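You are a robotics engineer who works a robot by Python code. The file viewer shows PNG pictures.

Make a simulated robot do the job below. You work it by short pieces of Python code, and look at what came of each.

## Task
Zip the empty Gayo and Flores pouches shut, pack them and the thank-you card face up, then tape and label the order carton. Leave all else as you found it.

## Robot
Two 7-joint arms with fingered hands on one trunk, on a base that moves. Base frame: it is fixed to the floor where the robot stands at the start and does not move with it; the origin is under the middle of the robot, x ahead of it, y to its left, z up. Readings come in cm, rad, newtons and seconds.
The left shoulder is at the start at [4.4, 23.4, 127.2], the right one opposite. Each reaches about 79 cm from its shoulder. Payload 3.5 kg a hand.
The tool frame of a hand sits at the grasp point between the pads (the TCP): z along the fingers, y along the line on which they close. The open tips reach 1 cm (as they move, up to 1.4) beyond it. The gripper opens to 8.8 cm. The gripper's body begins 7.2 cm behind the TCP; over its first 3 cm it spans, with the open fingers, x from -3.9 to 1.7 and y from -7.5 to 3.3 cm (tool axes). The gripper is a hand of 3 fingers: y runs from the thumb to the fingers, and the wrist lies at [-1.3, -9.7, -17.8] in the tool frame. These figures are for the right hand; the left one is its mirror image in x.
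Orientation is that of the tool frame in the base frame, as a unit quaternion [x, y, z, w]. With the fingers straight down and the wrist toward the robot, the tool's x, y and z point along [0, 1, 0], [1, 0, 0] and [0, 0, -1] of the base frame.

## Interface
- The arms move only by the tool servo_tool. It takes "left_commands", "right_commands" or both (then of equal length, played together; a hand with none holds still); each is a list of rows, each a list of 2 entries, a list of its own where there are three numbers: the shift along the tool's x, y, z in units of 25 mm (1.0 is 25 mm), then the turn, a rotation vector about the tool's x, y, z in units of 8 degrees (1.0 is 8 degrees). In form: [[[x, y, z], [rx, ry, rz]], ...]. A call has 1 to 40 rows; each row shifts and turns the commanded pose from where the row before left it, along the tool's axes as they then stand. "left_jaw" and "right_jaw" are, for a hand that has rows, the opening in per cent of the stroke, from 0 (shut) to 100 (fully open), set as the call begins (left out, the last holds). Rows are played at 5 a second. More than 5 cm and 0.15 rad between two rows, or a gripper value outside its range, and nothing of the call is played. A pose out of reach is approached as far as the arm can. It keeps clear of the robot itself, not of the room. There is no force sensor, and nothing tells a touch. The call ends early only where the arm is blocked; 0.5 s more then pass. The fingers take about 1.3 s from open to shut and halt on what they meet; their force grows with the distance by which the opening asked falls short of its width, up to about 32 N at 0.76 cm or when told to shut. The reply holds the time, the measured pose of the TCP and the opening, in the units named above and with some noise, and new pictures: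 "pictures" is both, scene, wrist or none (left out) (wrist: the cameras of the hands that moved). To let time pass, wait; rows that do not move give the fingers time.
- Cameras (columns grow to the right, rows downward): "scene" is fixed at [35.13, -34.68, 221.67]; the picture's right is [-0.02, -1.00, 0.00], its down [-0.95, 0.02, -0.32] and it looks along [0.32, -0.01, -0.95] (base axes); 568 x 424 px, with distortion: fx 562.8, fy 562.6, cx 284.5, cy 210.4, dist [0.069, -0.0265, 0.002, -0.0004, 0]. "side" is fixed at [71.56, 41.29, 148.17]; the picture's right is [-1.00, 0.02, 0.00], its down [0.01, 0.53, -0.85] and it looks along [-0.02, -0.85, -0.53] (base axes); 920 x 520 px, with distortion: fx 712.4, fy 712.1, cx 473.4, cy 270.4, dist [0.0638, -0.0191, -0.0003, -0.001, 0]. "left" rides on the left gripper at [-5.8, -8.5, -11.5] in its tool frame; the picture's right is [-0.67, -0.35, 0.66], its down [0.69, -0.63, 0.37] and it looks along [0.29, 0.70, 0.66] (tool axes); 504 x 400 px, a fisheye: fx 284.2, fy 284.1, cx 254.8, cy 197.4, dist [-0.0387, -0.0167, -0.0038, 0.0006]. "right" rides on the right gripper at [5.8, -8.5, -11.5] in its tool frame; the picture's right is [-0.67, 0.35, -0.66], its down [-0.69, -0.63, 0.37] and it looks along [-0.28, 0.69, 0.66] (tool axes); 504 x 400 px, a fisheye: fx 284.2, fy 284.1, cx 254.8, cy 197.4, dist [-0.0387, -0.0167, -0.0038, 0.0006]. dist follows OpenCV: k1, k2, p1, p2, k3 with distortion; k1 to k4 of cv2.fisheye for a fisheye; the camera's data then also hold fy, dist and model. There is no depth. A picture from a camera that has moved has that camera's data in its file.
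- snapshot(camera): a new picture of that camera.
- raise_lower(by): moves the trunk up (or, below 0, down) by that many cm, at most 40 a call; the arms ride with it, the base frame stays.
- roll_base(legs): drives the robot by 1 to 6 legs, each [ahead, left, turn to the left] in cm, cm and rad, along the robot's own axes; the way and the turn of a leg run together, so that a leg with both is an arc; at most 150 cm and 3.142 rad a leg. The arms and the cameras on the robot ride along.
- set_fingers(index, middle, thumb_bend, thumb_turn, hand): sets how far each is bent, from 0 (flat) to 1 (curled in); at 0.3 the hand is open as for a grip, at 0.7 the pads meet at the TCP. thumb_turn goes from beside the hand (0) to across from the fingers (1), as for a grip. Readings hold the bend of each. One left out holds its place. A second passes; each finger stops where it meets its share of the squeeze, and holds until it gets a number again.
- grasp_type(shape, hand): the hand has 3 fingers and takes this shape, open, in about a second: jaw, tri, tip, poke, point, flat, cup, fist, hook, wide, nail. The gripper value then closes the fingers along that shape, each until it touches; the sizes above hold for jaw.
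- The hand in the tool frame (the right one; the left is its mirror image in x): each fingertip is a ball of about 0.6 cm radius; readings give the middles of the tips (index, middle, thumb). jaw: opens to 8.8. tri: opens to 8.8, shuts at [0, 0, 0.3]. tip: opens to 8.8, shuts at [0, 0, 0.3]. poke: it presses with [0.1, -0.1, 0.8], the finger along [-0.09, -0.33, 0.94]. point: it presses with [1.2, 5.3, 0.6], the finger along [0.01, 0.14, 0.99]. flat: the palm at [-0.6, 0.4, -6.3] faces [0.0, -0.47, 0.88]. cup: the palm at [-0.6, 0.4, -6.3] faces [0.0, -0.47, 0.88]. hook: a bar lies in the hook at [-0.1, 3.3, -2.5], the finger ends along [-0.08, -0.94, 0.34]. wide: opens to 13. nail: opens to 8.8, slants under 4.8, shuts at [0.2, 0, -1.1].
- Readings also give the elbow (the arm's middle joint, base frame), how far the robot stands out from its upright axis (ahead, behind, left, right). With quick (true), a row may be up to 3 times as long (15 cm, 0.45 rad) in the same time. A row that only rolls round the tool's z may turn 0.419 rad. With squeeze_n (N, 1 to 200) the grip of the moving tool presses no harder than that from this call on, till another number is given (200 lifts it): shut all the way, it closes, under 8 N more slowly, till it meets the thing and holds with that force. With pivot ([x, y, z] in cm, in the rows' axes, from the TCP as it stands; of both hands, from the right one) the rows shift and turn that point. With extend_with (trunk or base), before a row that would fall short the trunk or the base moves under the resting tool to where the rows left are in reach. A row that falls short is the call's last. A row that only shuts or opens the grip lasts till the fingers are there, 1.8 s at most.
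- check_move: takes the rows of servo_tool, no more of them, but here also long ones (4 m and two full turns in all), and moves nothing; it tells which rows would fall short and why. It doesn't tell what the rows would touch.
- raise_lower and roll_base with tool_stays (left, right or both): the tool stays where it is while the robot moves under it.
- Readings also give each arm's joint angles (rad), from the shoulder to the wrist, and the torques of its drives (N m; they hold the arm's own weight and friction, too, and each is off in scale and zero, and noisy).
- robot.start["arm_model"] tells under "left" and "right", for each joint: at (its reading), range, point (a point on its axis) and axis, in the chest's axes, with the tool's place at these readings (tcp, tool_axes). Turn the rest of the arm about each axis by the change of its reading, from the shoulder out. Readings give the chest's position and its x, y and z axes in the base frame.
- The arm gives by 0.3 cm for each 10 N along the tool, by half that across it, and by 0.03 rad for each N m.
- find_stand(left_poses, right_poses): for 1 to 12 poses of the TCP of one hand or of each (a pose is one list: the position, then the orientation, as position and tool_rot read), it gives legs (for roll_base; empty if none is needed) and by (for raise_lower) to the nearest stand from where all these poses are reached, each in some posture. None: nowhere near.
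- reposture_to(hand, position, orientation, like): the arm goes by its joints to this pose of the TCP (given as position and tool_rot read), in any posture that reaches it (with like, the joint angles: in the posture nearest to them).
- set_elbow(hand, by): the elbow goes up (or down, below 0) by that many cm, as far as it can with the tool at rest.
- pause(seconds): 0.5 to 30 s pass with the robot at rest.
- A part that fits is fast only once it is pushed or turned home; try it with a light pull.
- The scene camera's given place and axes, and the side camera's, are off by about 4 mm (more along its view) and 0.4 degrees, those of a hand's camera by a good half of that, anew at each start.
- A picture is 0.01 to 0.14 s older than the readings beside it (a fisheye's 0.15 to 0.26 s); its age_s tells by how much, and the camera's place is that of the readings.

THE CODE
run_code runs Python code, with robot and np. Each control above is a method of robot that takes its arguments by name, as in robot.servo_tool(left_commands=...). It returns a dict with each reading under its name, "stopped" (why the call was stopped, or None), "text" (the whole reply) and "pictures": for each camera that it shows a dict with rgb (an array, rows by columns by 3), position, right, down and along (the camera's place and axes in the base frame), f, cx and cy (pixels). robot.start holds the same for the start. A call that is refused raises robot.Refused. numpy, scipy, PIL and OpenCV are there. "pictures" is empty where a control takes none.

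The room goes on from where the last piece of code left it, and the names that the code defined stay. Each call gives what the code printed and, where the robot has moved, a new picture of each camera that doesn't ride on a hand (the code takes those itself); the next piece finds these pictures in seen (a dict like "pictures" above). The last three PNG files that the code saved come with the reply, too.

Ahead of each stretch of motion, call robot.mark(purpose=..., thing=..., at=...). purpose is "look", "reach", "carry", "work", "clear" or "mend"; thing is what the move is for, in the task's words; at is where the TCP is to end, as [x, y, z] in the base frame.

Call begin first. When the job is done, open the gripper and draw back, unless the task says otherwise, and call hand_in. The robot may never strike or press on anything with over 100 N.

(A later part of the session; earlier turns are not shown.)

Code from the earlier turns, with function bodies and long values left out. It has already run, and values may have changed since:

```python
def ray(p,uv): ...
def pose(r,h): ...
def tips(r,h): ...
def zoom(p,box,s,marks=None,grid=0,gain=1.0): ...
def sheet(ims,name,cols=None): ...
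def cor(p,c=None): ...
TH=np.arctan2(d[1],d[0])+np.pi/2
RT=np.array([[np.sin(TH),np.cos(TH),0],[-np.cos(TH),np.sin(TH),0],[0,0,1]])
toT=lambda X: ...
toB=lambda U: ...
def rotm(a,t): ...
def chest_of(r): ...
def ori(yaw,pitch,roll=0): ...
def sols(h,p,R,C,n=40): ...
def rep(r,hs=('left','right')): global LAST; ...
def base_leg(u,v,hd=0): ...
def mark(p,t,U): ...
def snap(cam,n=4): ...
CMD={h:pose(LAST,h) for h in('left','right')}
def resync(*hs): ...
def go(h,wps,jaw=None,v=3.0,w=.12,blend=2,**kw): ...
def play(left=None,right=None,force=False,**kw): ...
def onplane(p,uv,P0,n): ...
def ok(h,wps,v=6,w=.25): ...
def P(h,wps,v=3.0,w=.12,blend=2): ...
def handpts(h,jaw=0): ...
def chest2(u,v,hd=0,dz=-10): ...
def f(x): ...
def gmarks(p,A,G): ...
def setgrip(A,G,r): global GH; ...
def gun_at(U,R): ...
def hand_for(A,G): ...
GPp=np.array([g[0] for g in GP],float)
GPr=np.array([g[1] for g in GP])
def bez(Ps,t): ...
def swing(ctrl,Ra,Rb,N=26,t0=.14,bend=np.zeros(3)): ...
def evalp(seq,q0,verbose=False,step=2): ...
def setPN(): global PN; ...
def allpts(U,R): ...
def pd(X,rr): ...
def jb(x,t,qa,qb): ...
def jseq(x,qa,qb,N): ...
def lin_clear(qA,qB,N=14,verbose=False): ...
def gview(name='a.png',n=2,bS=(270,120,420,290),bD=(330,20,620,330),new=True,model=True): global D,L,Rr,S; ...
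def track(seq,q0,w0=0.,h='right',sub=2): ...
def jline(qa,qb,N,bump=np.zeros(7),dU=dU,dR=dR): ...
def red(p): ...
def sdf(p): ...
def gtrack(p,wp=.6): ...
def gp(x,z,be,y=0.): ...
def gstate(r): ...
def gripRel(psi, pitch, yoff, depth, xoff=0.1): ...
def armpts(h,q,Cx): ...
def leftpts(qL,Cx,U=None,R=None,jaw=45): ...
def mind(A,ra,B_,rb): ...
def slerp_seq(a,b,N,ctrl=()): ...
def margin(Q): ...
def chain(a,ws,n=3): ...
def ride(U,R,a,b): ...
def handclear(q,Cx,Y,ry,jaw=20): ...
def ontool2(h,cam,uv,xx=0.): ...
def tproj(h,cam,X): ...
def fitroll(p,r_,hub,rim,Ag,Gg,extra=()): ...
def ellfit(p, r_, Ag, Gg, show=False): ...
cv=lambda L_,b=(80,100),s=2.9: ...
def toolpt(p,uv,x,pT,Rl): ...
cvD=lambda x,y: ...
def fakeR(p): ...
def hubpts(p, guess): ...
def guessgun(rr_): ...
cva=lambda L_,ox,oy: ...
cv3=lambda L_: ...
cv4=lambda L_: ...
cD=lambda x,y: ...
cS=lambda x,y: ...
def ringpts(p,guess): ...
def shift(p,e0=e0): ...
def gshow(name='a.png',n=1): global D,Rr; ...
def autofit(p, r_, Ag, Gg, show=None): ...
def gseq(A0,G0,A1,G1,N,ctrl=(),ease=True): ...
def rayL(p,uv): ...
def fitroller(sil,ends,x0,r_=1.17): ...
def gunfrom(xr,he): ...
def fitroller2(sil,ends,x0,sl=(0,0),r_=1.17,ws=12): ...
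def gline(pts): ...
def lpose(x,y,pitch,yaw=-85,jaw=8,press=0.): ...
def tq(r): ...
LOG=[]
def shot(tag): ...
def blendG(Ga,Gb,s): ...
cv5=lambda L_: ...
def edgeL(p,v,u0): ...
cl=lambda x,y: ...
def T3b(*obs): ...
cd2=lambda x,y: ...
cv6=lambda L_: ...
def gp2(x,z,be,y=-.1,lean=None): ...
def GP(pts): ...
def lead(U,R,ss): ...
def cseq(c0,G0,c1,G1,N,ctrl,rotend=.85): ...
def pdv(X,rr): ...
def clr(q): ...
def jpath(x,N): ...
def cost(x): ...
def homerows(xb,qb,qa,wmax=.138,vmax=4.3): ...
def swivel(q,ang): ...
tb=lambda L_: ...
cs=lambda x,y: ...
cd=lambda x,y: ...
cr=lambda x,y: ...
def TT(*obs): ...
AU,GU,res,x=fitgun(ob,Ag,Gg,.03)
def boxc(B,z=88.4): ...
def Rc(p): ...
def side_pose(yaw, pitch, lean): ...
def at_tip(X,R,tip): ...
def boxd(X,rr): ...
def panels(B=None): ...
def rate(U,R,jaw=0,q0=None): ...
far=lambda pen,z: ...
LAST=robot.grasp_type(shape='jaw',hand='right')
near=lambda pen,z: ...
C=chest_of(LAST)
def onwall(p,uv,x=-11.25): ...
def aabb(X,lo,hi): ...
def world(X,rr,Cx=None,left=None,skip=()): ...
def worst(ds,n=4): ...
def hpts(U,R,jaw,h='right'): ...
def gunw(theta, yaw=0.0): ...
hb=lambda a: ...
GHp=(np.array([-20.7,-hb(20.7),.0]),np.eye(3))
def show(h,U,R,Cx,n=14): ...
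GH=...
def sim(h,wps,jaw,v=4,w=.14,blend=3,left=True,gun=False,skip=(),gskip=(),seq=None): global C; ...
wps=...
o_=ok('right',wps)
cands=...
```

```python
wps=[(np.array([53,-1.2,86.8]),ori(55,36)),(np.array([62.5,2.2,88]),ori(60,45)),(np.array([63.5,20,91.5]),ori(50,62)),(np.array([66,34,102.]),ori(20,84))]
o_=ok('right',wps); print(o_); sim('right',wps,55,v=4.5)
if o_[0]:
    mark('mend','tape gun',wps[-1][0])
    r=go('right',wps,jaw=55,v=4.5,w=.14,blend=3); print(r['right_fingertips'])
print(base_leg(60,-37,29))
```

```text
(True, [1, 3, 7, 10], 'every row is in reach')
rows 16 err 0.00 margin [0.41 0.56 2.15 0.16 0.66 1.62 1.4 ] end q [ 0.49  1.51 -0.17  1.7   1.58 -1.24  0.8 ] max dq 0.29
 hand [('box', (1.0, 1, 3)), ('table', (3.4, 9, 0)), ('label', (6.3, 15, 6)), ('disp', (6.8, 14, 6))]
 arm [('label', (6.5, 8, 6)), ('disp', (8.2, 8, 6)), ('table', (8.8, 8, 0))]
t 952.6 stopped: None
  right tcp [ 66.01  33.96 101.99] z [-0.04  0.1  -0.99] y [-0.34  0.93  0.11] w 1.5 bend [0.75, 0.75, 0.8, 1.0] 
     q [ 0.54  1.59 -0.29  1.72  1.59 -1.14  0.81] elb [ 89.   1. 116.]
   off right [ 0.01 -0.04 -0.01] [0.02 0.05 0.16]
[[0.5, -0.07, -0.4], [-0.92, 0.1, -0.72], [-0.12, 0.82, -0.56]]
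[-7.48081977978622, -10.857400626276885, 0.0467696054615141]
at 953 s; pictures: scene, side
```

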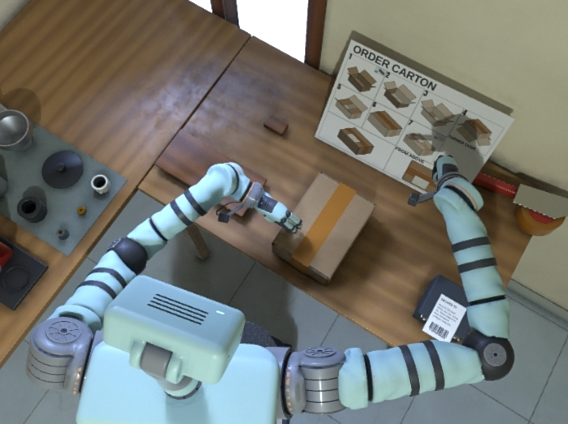

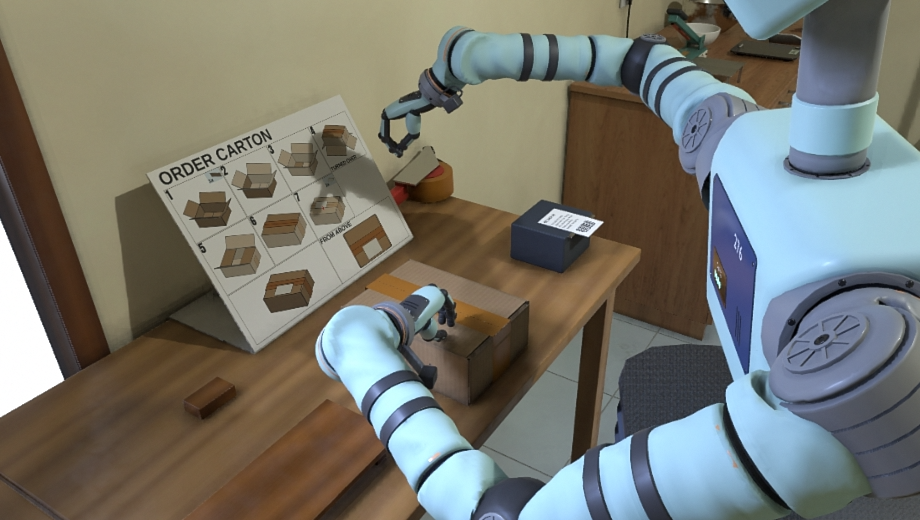

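```python
Rr=snap('right',3); D=snap('side',3); print(r['text'][:200]); print({k:v for k,v in r.items() if k.startswith('right')})
sheet([zoom(Rr,(190,130,400,310),4.5,gain=1.6),zoom(D,(365,75,455,165),9,gain=1.5)],'a.png')
```

```text
time_s: 952.6
left_position: [73.9, -38.16, 90.04]
left_tool_rot: [0.925, -0.232, -0.073, 0.291]
left_width: 0.77
left_shape: jaw
left_bend: [0.67, 0.67, 0.66, 1.0]
left_fingertips: [[-0.52, 0.95, 0.2
{'right_position': [81.59, -71.04, 101.99], 'right_tool_rot': [0.782, 0.621, 0.033, 0.041], 'right_width': 1.5, 'right_shape': 'jaw', 'right_bend': [0.75, 0.75, 0.8, 1.0], 'right_fingertips': [[0.5, -0.07, -0.4], [-0.92, 0.1, -0.72], [-0.12, 0.82, -0.56]], 'right_joint angles': [0.536, 1.587, -0.286, 1.716, 1.593, -1.14, 0.81], 'right_joint torques': [7.29, 11.66, 6.27, 0.08, -0.14, 0.34, 0.09], 'right_elbow': [41.37, -71.82, 116.33], "right joints allow a turn about the tool's z of": [1.571, -1.92]}
at 956 s; pictures: a.png
```

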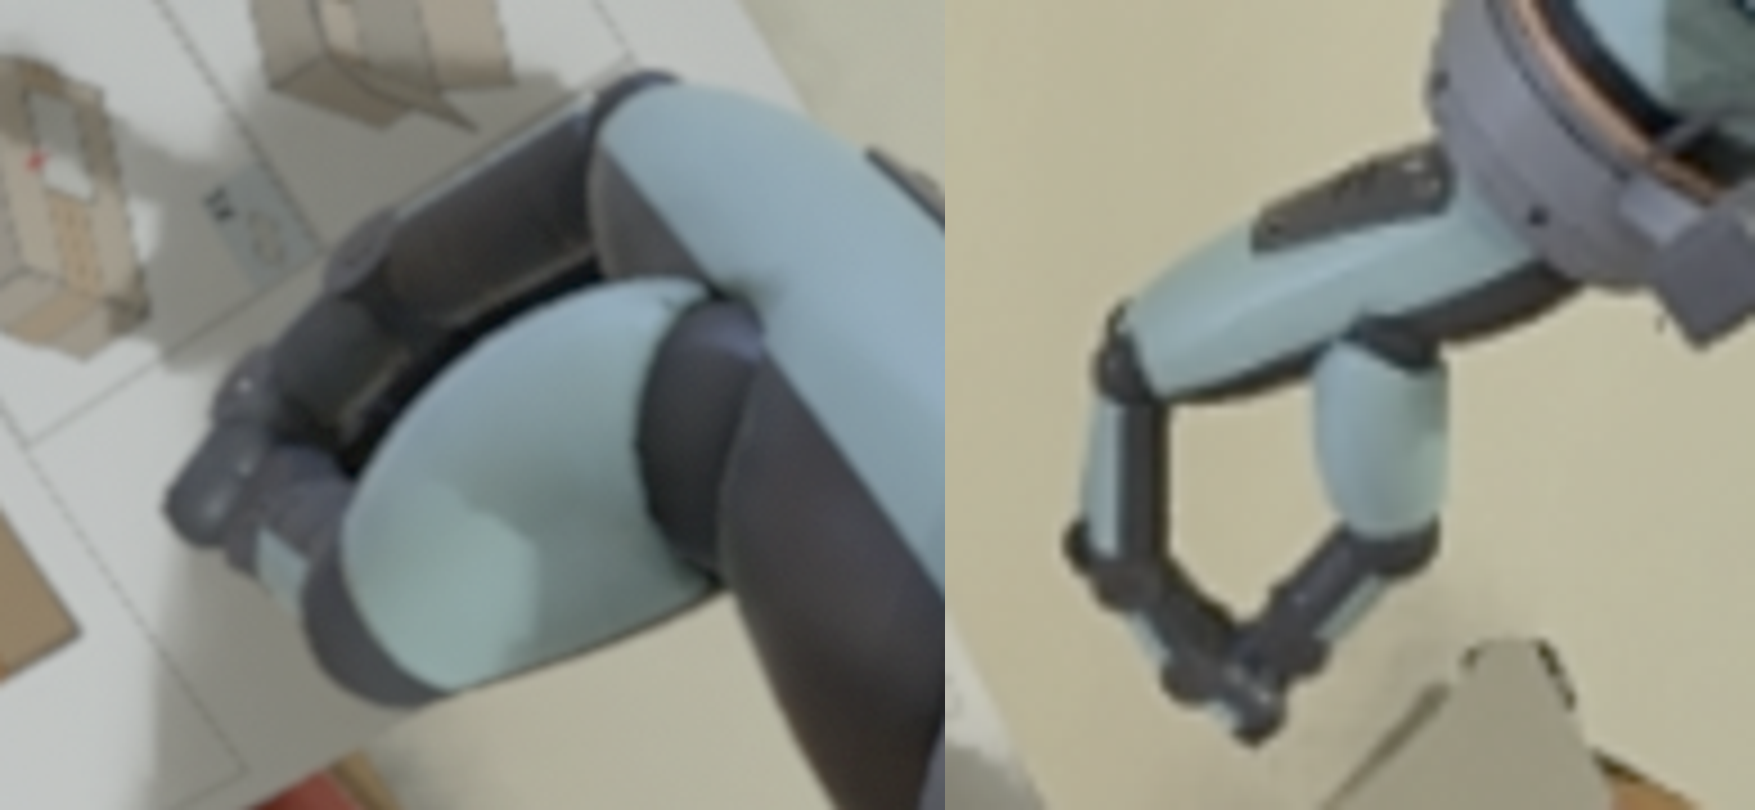

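```python
mark('mend','right hand (thumb wedged between the fingers)',toT(CMD['right'][0]))
r=play(right=[CMD['right']],rj=100); print(r['right_fingertips'])
```

```text
t 960.8 stopped: None
  right tcp [ 65.99  33.95 101.97] z [-0.04  0.1  -0.99] y [-0.34  0.93  0.11] w 8.2 bend [0.3, 0.3, 0.36, 0.97] 
     q [ 0.53  1.59 -0.29  1.72  1.59 -1.14  0.81] elb [ 89.   1. 116.]
   off right [-0.01 -0.05 -0.03] [0.05 0.16 0.17]
[[0.46, 4.79, 0.18], [-0.89, 4.96, 0.29], [-0.03, -4.97, 0.13]]
at 961 s; pictures: scene, side
```

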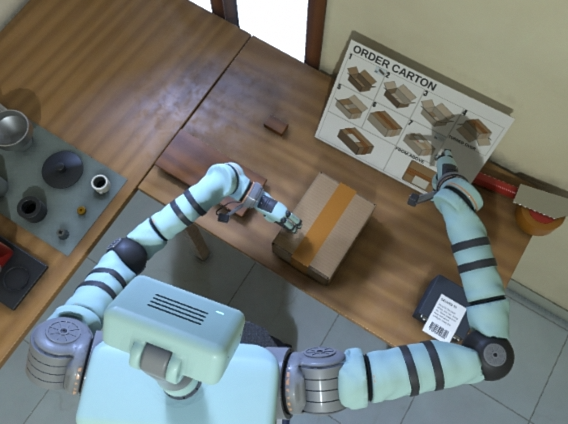

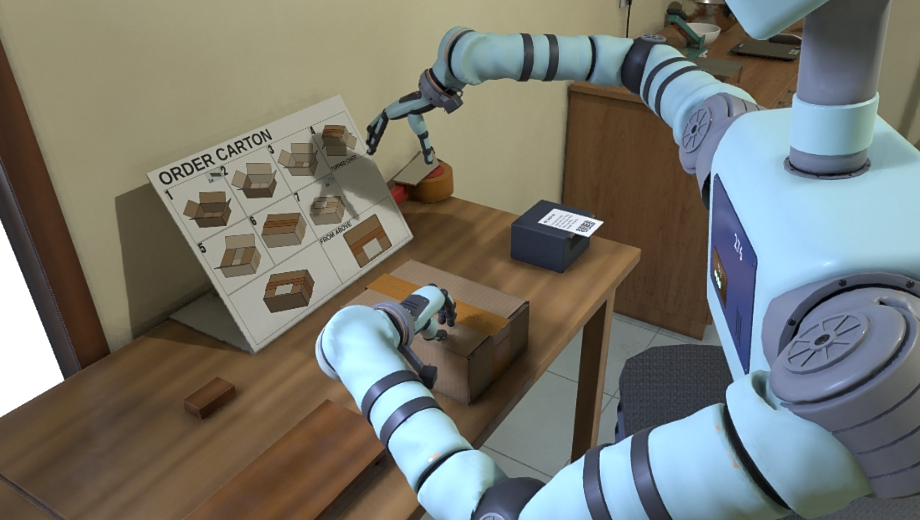

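```python
x,y,a=LAST['robot x, y, heading']; b0=(*toT([x,y,0])[:2],np.degrees(a-TH)); print(b0)
Ur,Rr_=ride(toT(CMD['right'][0]),CMD['right'][1],b0,(60,-37,29)); print(Ur,worst([world(*hpts(Ur-[0,0,9],Rr_,100))]))
mark('mend','tape gun',Ur-[0,0,9])
r=robot.roll_base(legs=[base_leg(60,-37,29)],tool_stays='left'); rep(r)
x,y,a=r['robot x, y, heading']; print(toT([x,y,0]),np.degrees(a-TH))
if not r['stopped']:
    r=robot.raise_lower(by=-9,tool_stays='left'); rep(r); print(r['trunk travel left (down, up)'])
resync('right'); C=chest_of(LAST)
print('left off',(pose(LAST,'left')[0]-CMD['left'][0])@RT)
```

```text
(np.float64(46.91181972862571), np.float64(-35.414546343993074), np.float64(26.320298997563242))
[ 75.82  33.23 102.  ] [('sign', (6.7, 1, 0)), ('disp', (9.5, 9, 0)), ('table', (11.7, 2, 0)), ('label', (13.3, 9, 0))]
t 964.5 stopped: None
  left tcp [42.77  9.51 90.05] z [ 0.57  0.06 -0.82] y [0.82 0.08 0.57] w 0.82 bend [0.67, 0.67, 0.65, 1.0] 
     q [ 1.06  0.22 -0.55  0.96  2.42 -1.71 -0.91] elb [ 24. -20.  99.]
  right tcp [ 75.85  33.33 101.9 ] z [-0.04  0.1  -0.99] y [-0.39  0.92  0.11] w 8.2 bend [0.3, 0.3, 0.36, 0.97] 
     q [ 0.53  1.59 -0.29  1.71  1.59 -1.14  0.81] elb [100.   1. 116.]
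[ 60.07 -36.37   0.  ] 29.242383752730436
t 966.7 stopped: None
  left tcp [42.73  9.62 90.17] z [ 0.57  0.05 -0.82] y [0.82 0.08 0.57] w 0.66 bend [0.67, 0.67, 0.67, 1.0] 
     q [ 1.19  0.38 -0.52  1.39  2.41 -1.62 -0.58] elb [ 19. -18.  90.]
  right tcp [75.82 33.37 92.88] z [-0.04  0.1  -0.99] y [-0.39  0.92  0.11] w 8.2 bend [0.3, 0.3, 0.36, 0.97] 
     q [ 0.36  2.02 -0.29  1.83  1.73 -0.69  0.78] elb [ 98.   1. 117.]
[-14.0, 31.5]
left off [0.15 0.13 0.7 ]
at 967 s; pictures: scene, side
```

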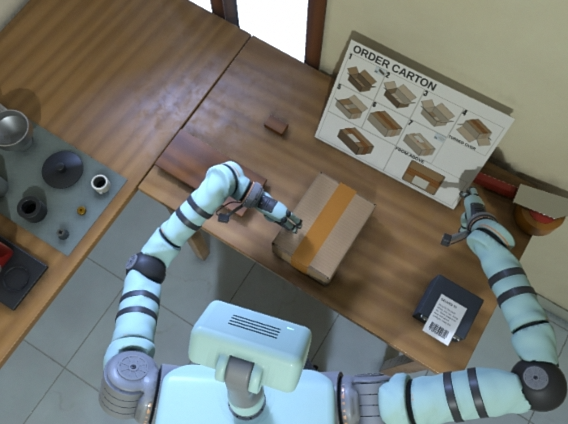

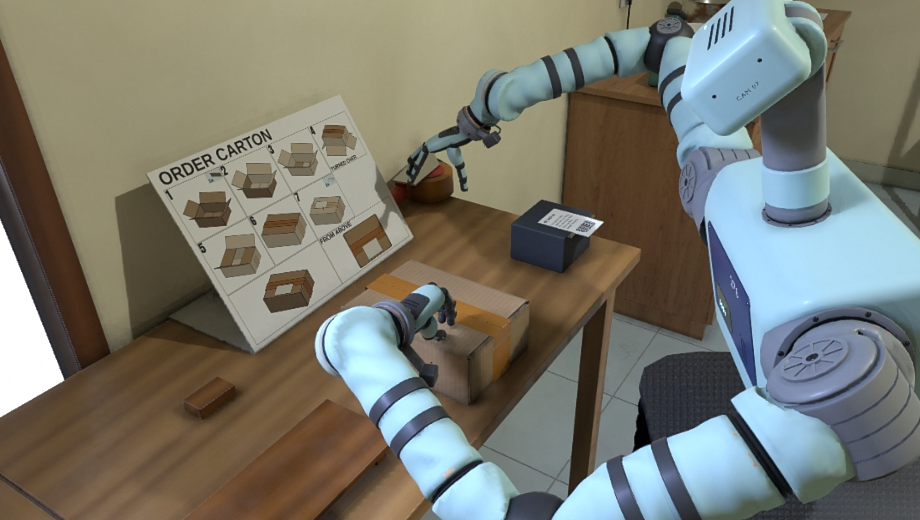

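```python
RA=snap('right',3)
wps=[(np.array([79.3,43,91.5]),ori(10,86)),(np.array([79.3,49.9,88.5]),ori(4,88),2.5)]
o_=ok('right',wps+[(np.array([79.3,50.1,82.3]),ori(4,88))]); print(o_); sim('right',wps+[(np.array([79.3,50.1,82.3]),ori(4,88))],70,v=3.5,blend=2)
if o_[0]:
    mark('mend','tape gun',[79.3,50.1,82.3])
    r=go('right',wps,jaw=55,v=3.5,w=.14,blend=2); print(r['right_fingertips'])
    RB_=snap('right',3); S=snap('scene',2); D=snap('side',2)
    sheet([zoom(RA,(0,0,504,400),1.8,grid=20,gain=1.4,marks=gmarks(RA,AU,GU)),zoom(RB_,(0,0,504,400),1.8,grid=20,gain=1.4,marks=gmarks(RB_,AU,GU))],'a.png')
    sheet([zoom(RA,(100,0,400,220),3,grid=20,gain=1.4),zoom(RB_,(100,130,400,400),3,grid=20,gain=1.4)],'b.png')
```

```text
(True, [2, 4, 6], 'every row is in reach')
rows 10 err 0.00 margin [1.51 0.54 2.11 0.68 1.13 1.56 2.18] end q [ 1.05  1.15 -0.46  0.82  1.33 -1.13  0.58] max dq 0.22
 hand [('wall', (1.3, 7, 9)), ('table', (1.4, 2, 9)), ('sign', (2.3, 4, 3)), ('disp', (11.3, 9, 0))]
 arm [('label', (5.7, 0, 9)), ('disp', (5.9, 0, 9)), ('sign', (6.6, 8, 9))]
t 971.6 stopped: None
  right tcp [79.25 49.79 88.32] z [-0.    0.03 -1.  ] y [-0.07  1.    0.03] w 4.77 bend [0.48, 0.48, 0.48, 1.0] 
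     q [ 1.11  1.24 -0.46  0.92  1.41 -1.29  0.67] elb [ 88.  12. 102.]
   off right [-0.05 -0.11 -0.18] [-0.2   0.12 -0.07]
[[0.49, 2.98, 0.39], [-0.89, 3.05, 0.35], [-0.01, -2.94, 0.32]]
at 972 s; pictures: scene, side, a.png, b.png
```

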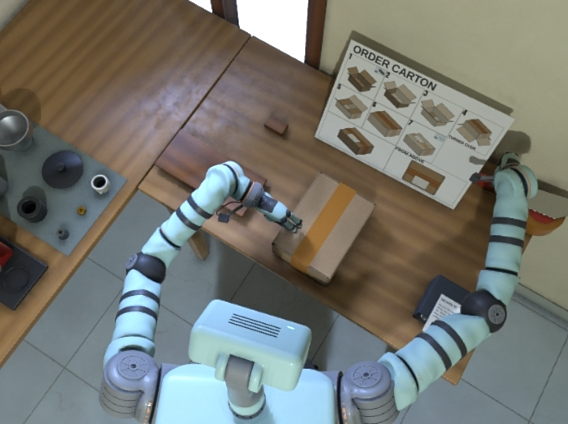

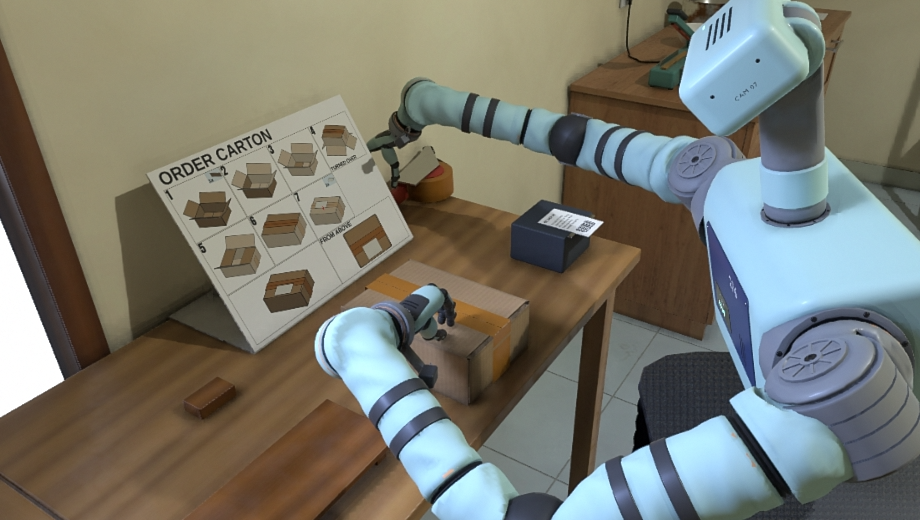

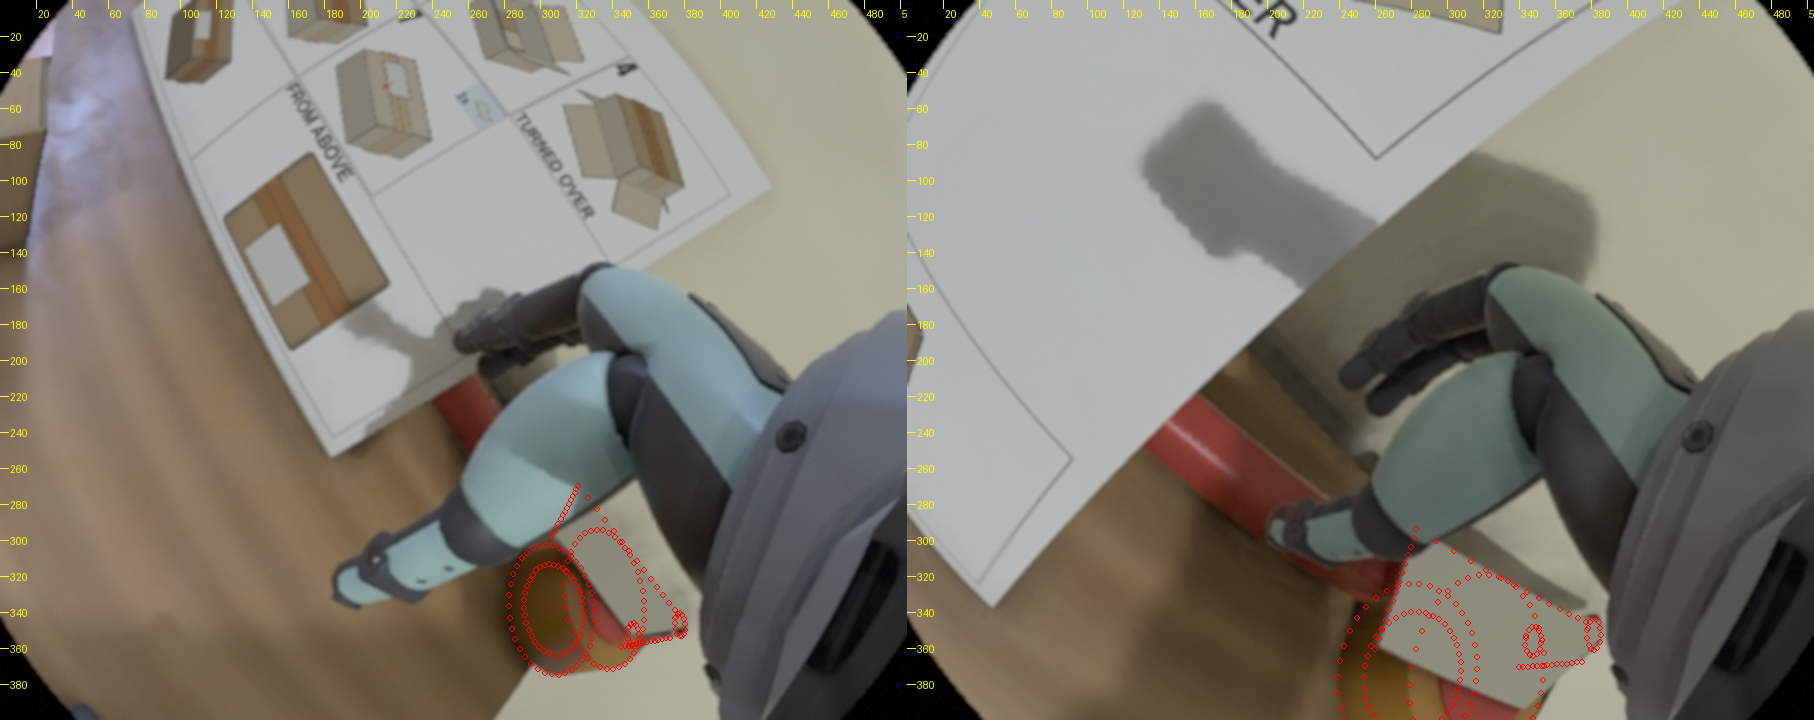

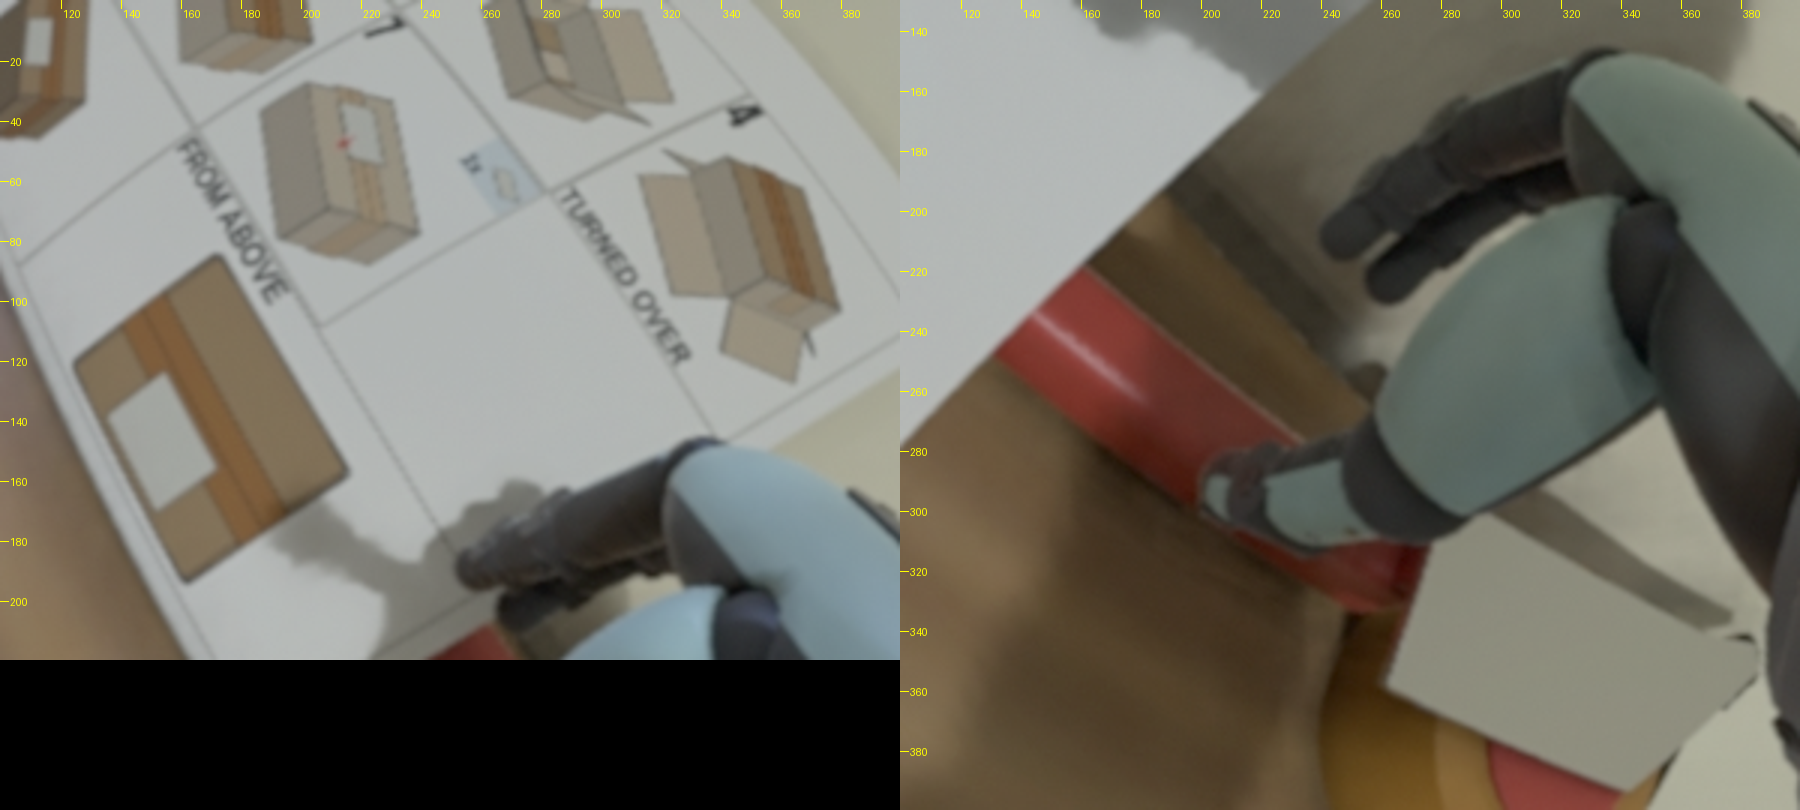

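```python
RHm=LOG[-1][2]
def edgeplane(p,uvs):
    q=cor(p); o=toT(q['position']); d=np.array([ray(q,uv)@RT for uv in uvs]); n=np.linalg.svd(d)[2][-1]; return o,n
def meet(pl,u):
    A=np.array([n[1:] for o,n in pl]); b=np.array([n@o-n[0]*u for o,n in pl]); return np.linalg.lstsq(A,b,rcond=None)[0]
ft=[edgeplane(RHm,[(75,28.3),(120,29.5),(160,32.5),(190,36)]),edgeplane(RB_,[(163,218.5),(198,249),(233,277)])]
nb=[edgeplane(RHm,[(64,70),(120,70),(160,73),(198,77.5)]),edgeplane(RB_,[(132,248.5),(165,276),(198,300),(235,324)])]
for u in (76,79.3,83,86): print(u,'far top',meet(ft,u).round(2),'near bottom',meet(nb,u).round(2))
print('model',[(a,(AU+GU@[a,hb(a),0]).round(2)) for a in (20,24,25,28)])
print('end',onplane(RHm,(61,60),[0,48.9,0],np.array([0,1.,0])),onplane(RHm,(67,30),[0,50.5,0],np.array([0,1.,0])))
sheet([zoom(RHm,(40,10,240,100),9,grid=10,gain=1.5)],'c.png')
```

```text
76 far top [50.8  83.13] near bottom [48.72 80.32]
79.3 far top [50.85 83.59] near bottom [48.98 80.57]
83 far top [50.91 84.09] near bottom [49.27 80.84]
86 far top [50.96 84.5 ] near bottom [49.51 81.06]
model [(20, array([83.84, 50.48, 82.5 ])), (24, array([79.83, 50.26, 82.43])), (25, array([78.82, 50.2 , 82.41])), (28, array([75.81, 50.03, 82.36]))]
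end [74.64 48.9  81.06] [74.34 50.5  82.98]
at 972 s; pictures: c.png
```

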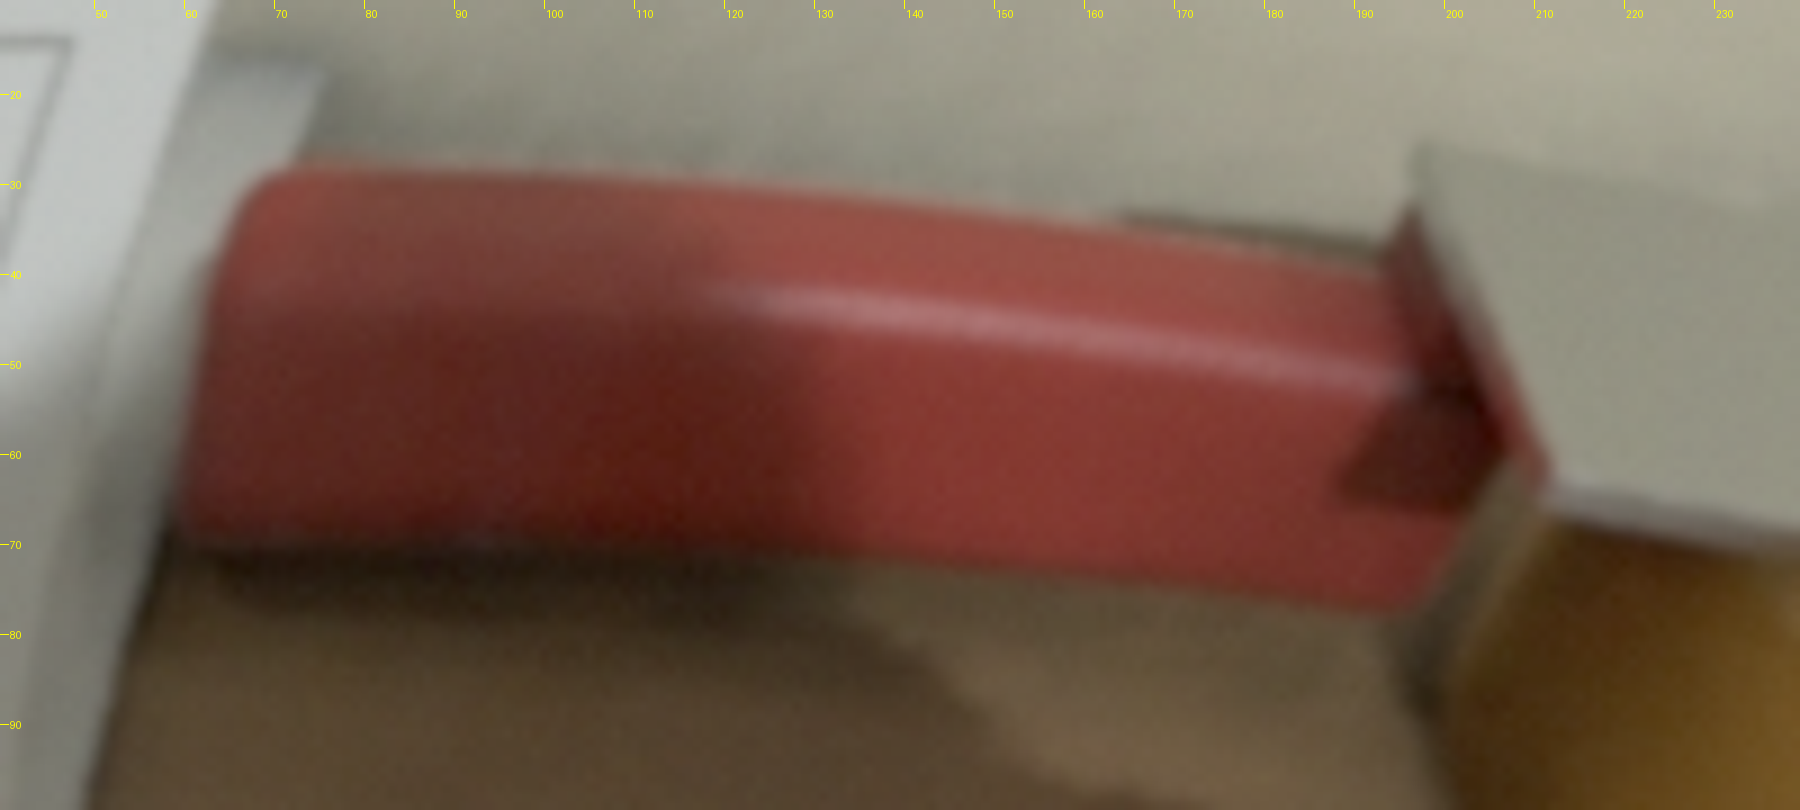

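```python
RP=ori(3,89.5); UP=np.array([78.95,50.0,82.55])
mark('mend','tape gun',UP)
r=go('right',[(UP+[0,0,2.5],RP,2),(UP,RP,1)],jaw=50,v=2,blend=2); RC0=snap('right',2)
p,R=pose(r,'right'); print([toT(t).round(2) for t in tips(r,'right')])
if not r['stopped'] and np.linalg.norm(p-CMD['right'][0])<.45:
    r=play(right=[CMD['right']],rj=8,squeeze_n=200); print(r['right_fingertips'],[toT(t).round(2) for t in tips(r,'right')])
RC1=snap('right',3); D=snap('side',2)
sheet([zoom(RC0,(100,100,400,400),3,grid=20,gain=1.5,marks=gmarks(RC0,AU,GU)[::3]),zoom(RC1,(100,100,400,400),3,grid=20,gain=1.5,marks=gmarks(RC1,AU,GU)[::3])],'a.png')
```

```text
t 973.3 stopped: None
  right tcp [78.95 49.94 82.63] z [-0.  0. -1.] y [-0.06  1.    0.  ] w 4.39 bend [0.5, 0.5, 0.51, 1.0] 
     q [ 1.07  1.16 -0.47  0.84  1.35 -1.19  0.62] elb [87. 12. 99.]
   off right [-0.   -0.06  0.08] [-0.29  0.13  0.26]
[array([78.27, 52.72, 82.29]), array([79.69, 52.79, 82.28]), array([79.15, 47.03, 82.32])]
t 974.6 stopped: None
  right tcp [78.99 49.93 82.63] z [-0.  0. -1.] y [-0.05  1.    0.  ] w 1.38 bend [0.64, 0.63, 0.61, 1.0] 
     q [ 1.07  1.16 -0.47  0.84  1.35 -1.19  0.63] elb [87. 12. 99.]
   off right [ 0.04 -0.07  0.08] [-0.29  0.13  0.1 ]
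[[0.65, 1.18, 0.34], [-0.87, 1.36, 0.28], [-0.04, -1.44, 0.18]] [array([78.27, 51.07, 82.3 ]), array([79.78, 51.33, 82.35]), array([79.1 , 48.49, 82.44])]
at 975 s; pictures: scene, side, a.png
```

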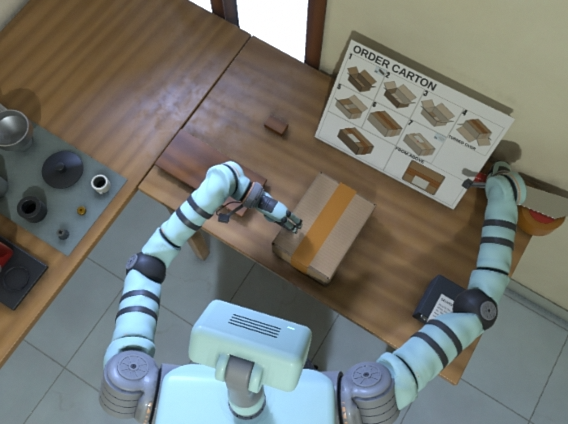

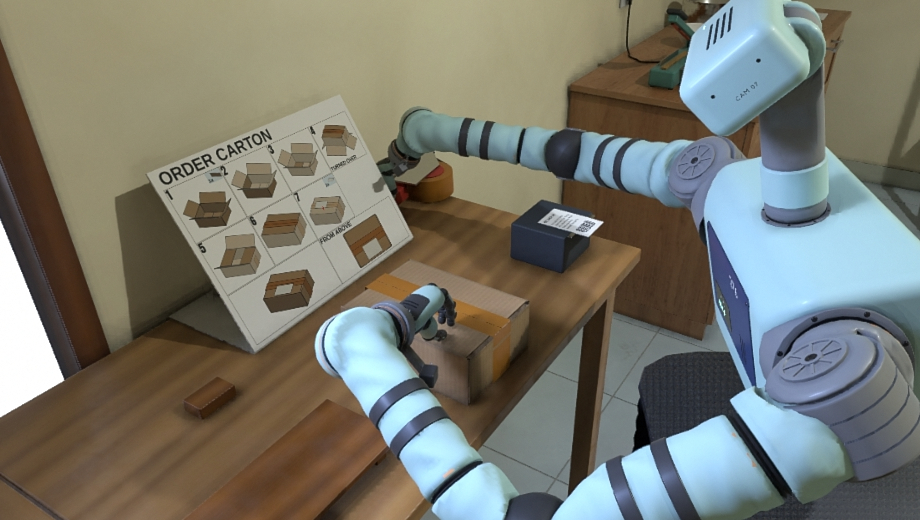

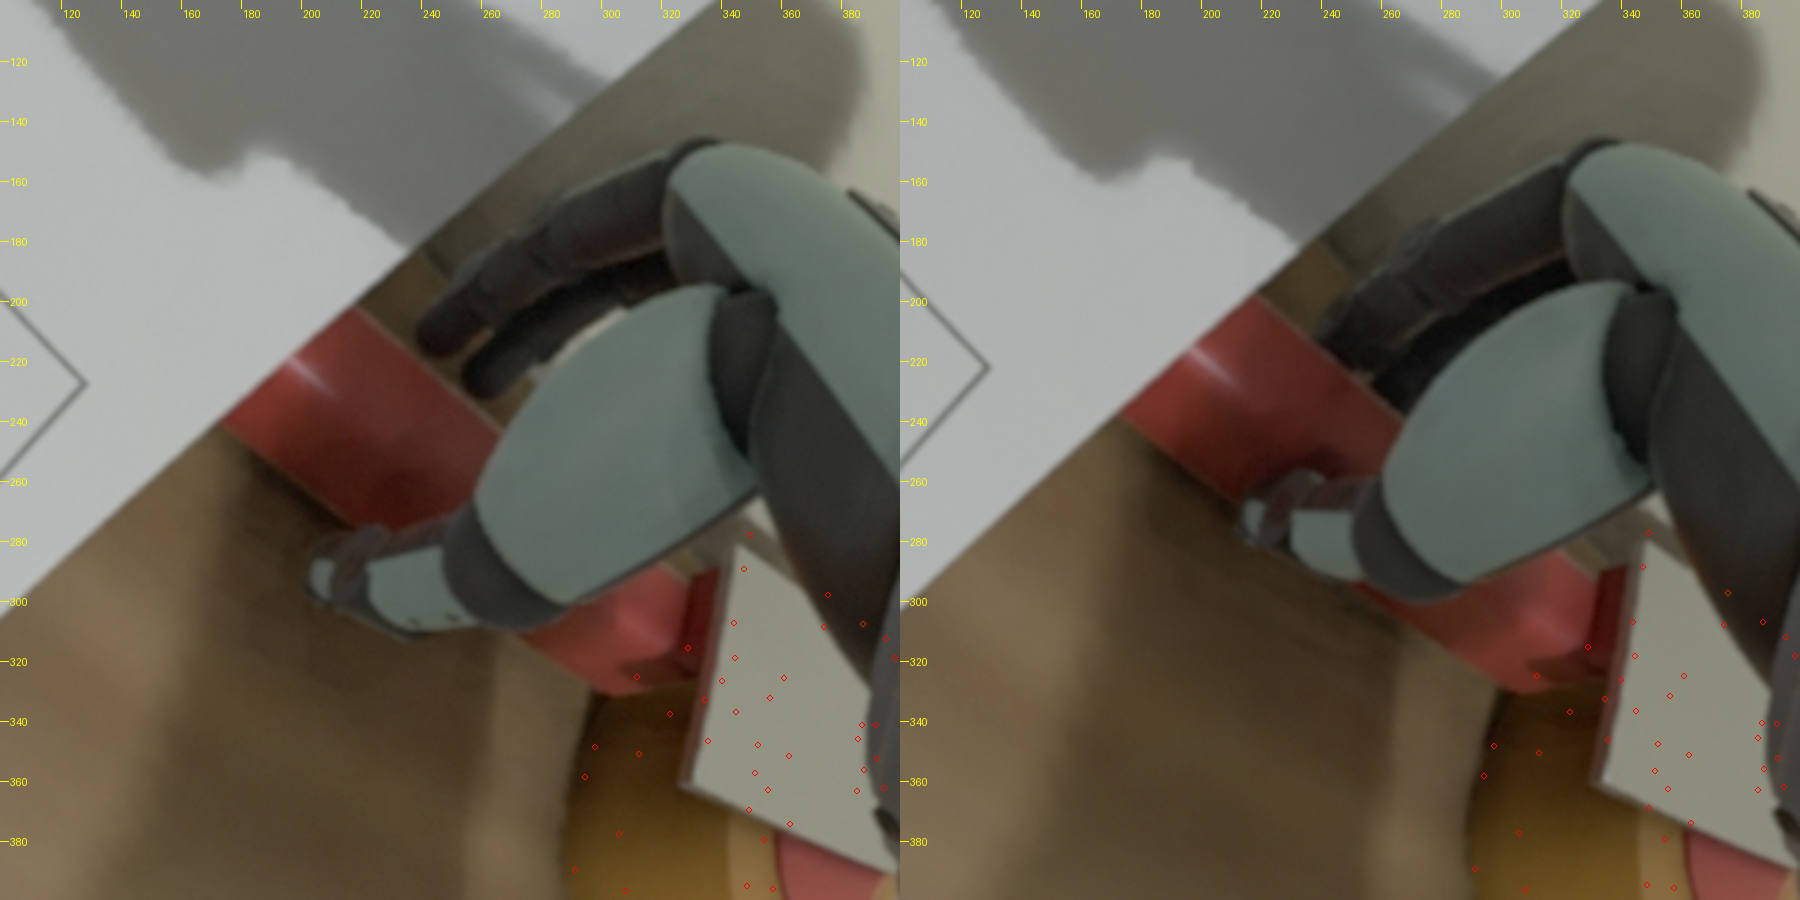

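```python
setgrip(AU+[0,-.35,-.15],GU,LAST); GH0=GH; print(GH)
U0=toT(CMD['right'][0]); R0=CMD['right'][1]
def about(U,R,c,deg):
    Rz=rotm([0,0,1],np.radians(deg)); return Rz@(U-c)+c,RT@Rz@RT.T@R
piv=np.array([103.3,55,82.6])
w1=about(U0+[0,0,.3],R0,piv,7); w2=about(U0+[0,-1.2,.4],R0,piv,14)
w3=(w2[0]+[-.3,-6,.1],about(U0,R0,piv,24)[1]); w4=(np.array([76.5,30.5,83.5]),about(U0,R0,piv,38)[1])
wps=[w1+(1.5,),w2+(1.8,),w3,w4]
o_=ok('right',wps); print(o_); seq=sim('right',wps,20,v=2.2,w=.08,blend=2,gun=True,gskip=('table',))
for U,R in seq: A,G=gun_at(U,R); print(U.round(1),'end',(A+G@[29.3,.55,0]).round(1),'com',(A+G@[12.5,3.5,0]).round(1),'roller',A.round(1))
```

```text
(array([-24.56,   3.74,  -0.18]), array([[ 0.99, -0.11,  0.02],
       [-0.11, -0.99, -0.01],
       [ 0.02,  0.01, -1.  ]]))
(True, [1, 2, 4, 6], 'every row is in reach')
rows 13 err 0.00 margin [1.25 1.   2.09 0.74 1.09 1.67 2.37] end q [ 0.1   1.56  0.06  1.77  1.77 -0.95  0.29] max dq 0.12
 hand [('table', (1.8, 2, 0)), ('sign', (2.5, 13, 0)), ('wall', (2.7, 7, 0)), ('disp', (6.4, 17, 10))]
 arm [('label', (5.9, 0, 1)), ('disp', (6.1, 0, 1)), ('sign', (6.7, 8, 0))]
 gun [('wall', (0.7, 0, 0)), ('sign', (2.1, 42, 5)), ('disp', (8.7, 42, 12)), ('label', (14.0, 42, 12))]
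[79.1 49.6 82.6] end [74.6 49.2 82.1] com [91.6 49.3 82.5] roller [103.3  55.   82.8]
[79.3 48.6 82.7] end [74.9 48.  82.2] com [91.9 48.9 82.6] roller [103.3  55.   82.9]
[79.8 47.2 82.8] end [75.3 46.3 82.4] com [92.3 48.1 82.7] roller [103.3  54.9  83. ]
[80.3 45.6 82.9] end [75.9 44.5 82.4] com [92.8 47.2 82.8] roller [103.4  54.6  83.1]
[80.8 43.9 82.9] end [76.5 42.6 82.5] com [93.2 46.2 82.8] roller [103.5  54.1  83.1]
[81.1 42.  83. ] end [76.8 40.5 82.5] com [93.3 45.  82.8] roller [103.1  53.4  83.2]
[81.  39.9 83. ] end [76.9 38.1 82.5] com [93.  43.6 82.9] roller [102.3  52.7  83.2]
[80.7 37.8 83.1] end [76.7 35.7 82.6] com [92.5 42.3 82.9] roller [101.2  51.9  83.3]
[80.  35.8 83.1] end [76.1 33.6 82.7] com [91.4 41.1 83. ] roller [99.5 51.3 83.4]
[78.8 34.  83.3] end [75.1 31.5 82.8] com [89.9 40.  83.1] roller [97.3 50.7 83.5]
[77.7 32.3 83.4] end [74.1 29.5 82.9] com [88.3 38.9 83.3] roller [94.9 50.1 83.6]
[76.8 31.  83.5] end [73.4 28.  83. ] com [87.2 38.2 83.3] roller [93.2 49.6 83.7]
[76.5 30.5 83.5] end [73.2 27.5 83. ] com [86.7 37.9 83.4] roller [92.6 49.4 83.7]
at 975 s; pictures: scene, side
```

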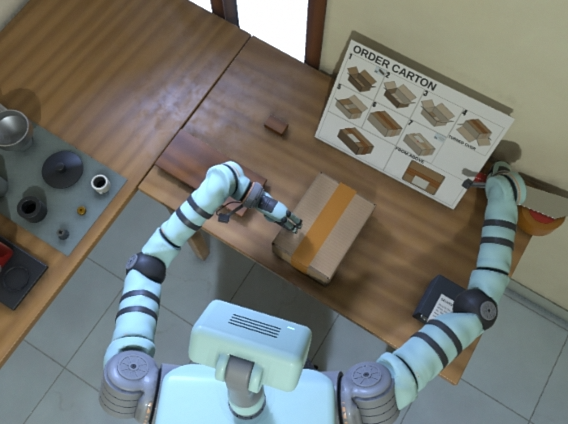

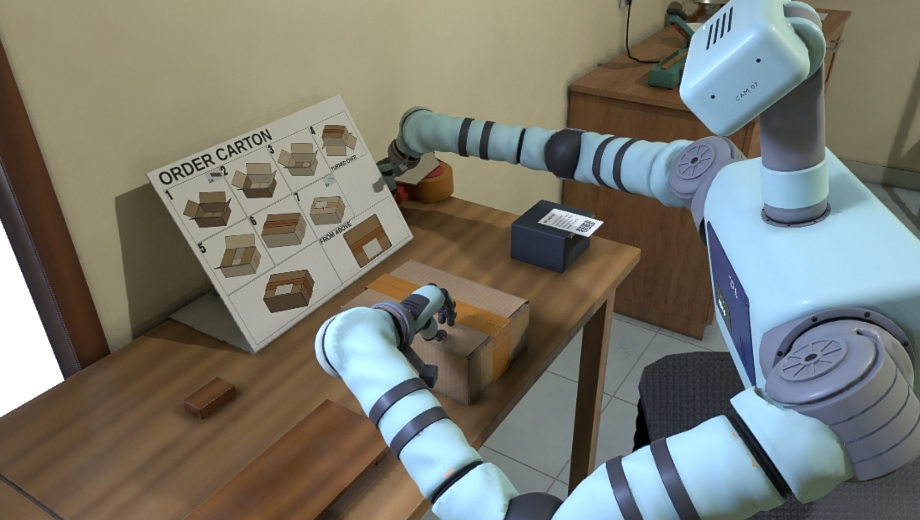

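```python
lv=lambda w,dz=0:(np.r_[w[0][:2],U0[2]+dz],)+tuple(w[1:])
w4=(np.array([79.2,33.5,0]),about(U0,R0,piv,33)[1])
wps=[lv(w1+(1.5,),.05),lv(w2+(1.8,),.05),lv(w3),lv(w4,-.05)]
mark('mend','tape gun',wps[-1][0])
r=go('right',wps,v=2.2,w=.08,blend=2); print(r['right_fingertips'])
gview('a.png',n=2,bS=(430,150,568,290),bD=(360,90,600,290))
```

```text
t 977.5 stopped: None
  right tcp [79.26 33.4  82.27] z [-0.01  0.01 -1.  ] y [-0.59  0.81  0.01] w 1.34 bend [0.65, 0.63, 0.6, 1.0] 
     q [ 0.18  1.61 -0.1   1.65  1.8  -0.85  0.24] elb [101.   2. 106.]
   off right [ 0.06 -0.1  -0.23] [0.24 0.05 0.01]
[[0.7, 1.09, 0.33], [-0.87, 1.36, 0.28], [-0.01, -1.54, 0.15]]
at 977 s; pictures: scene, side, a.png
```

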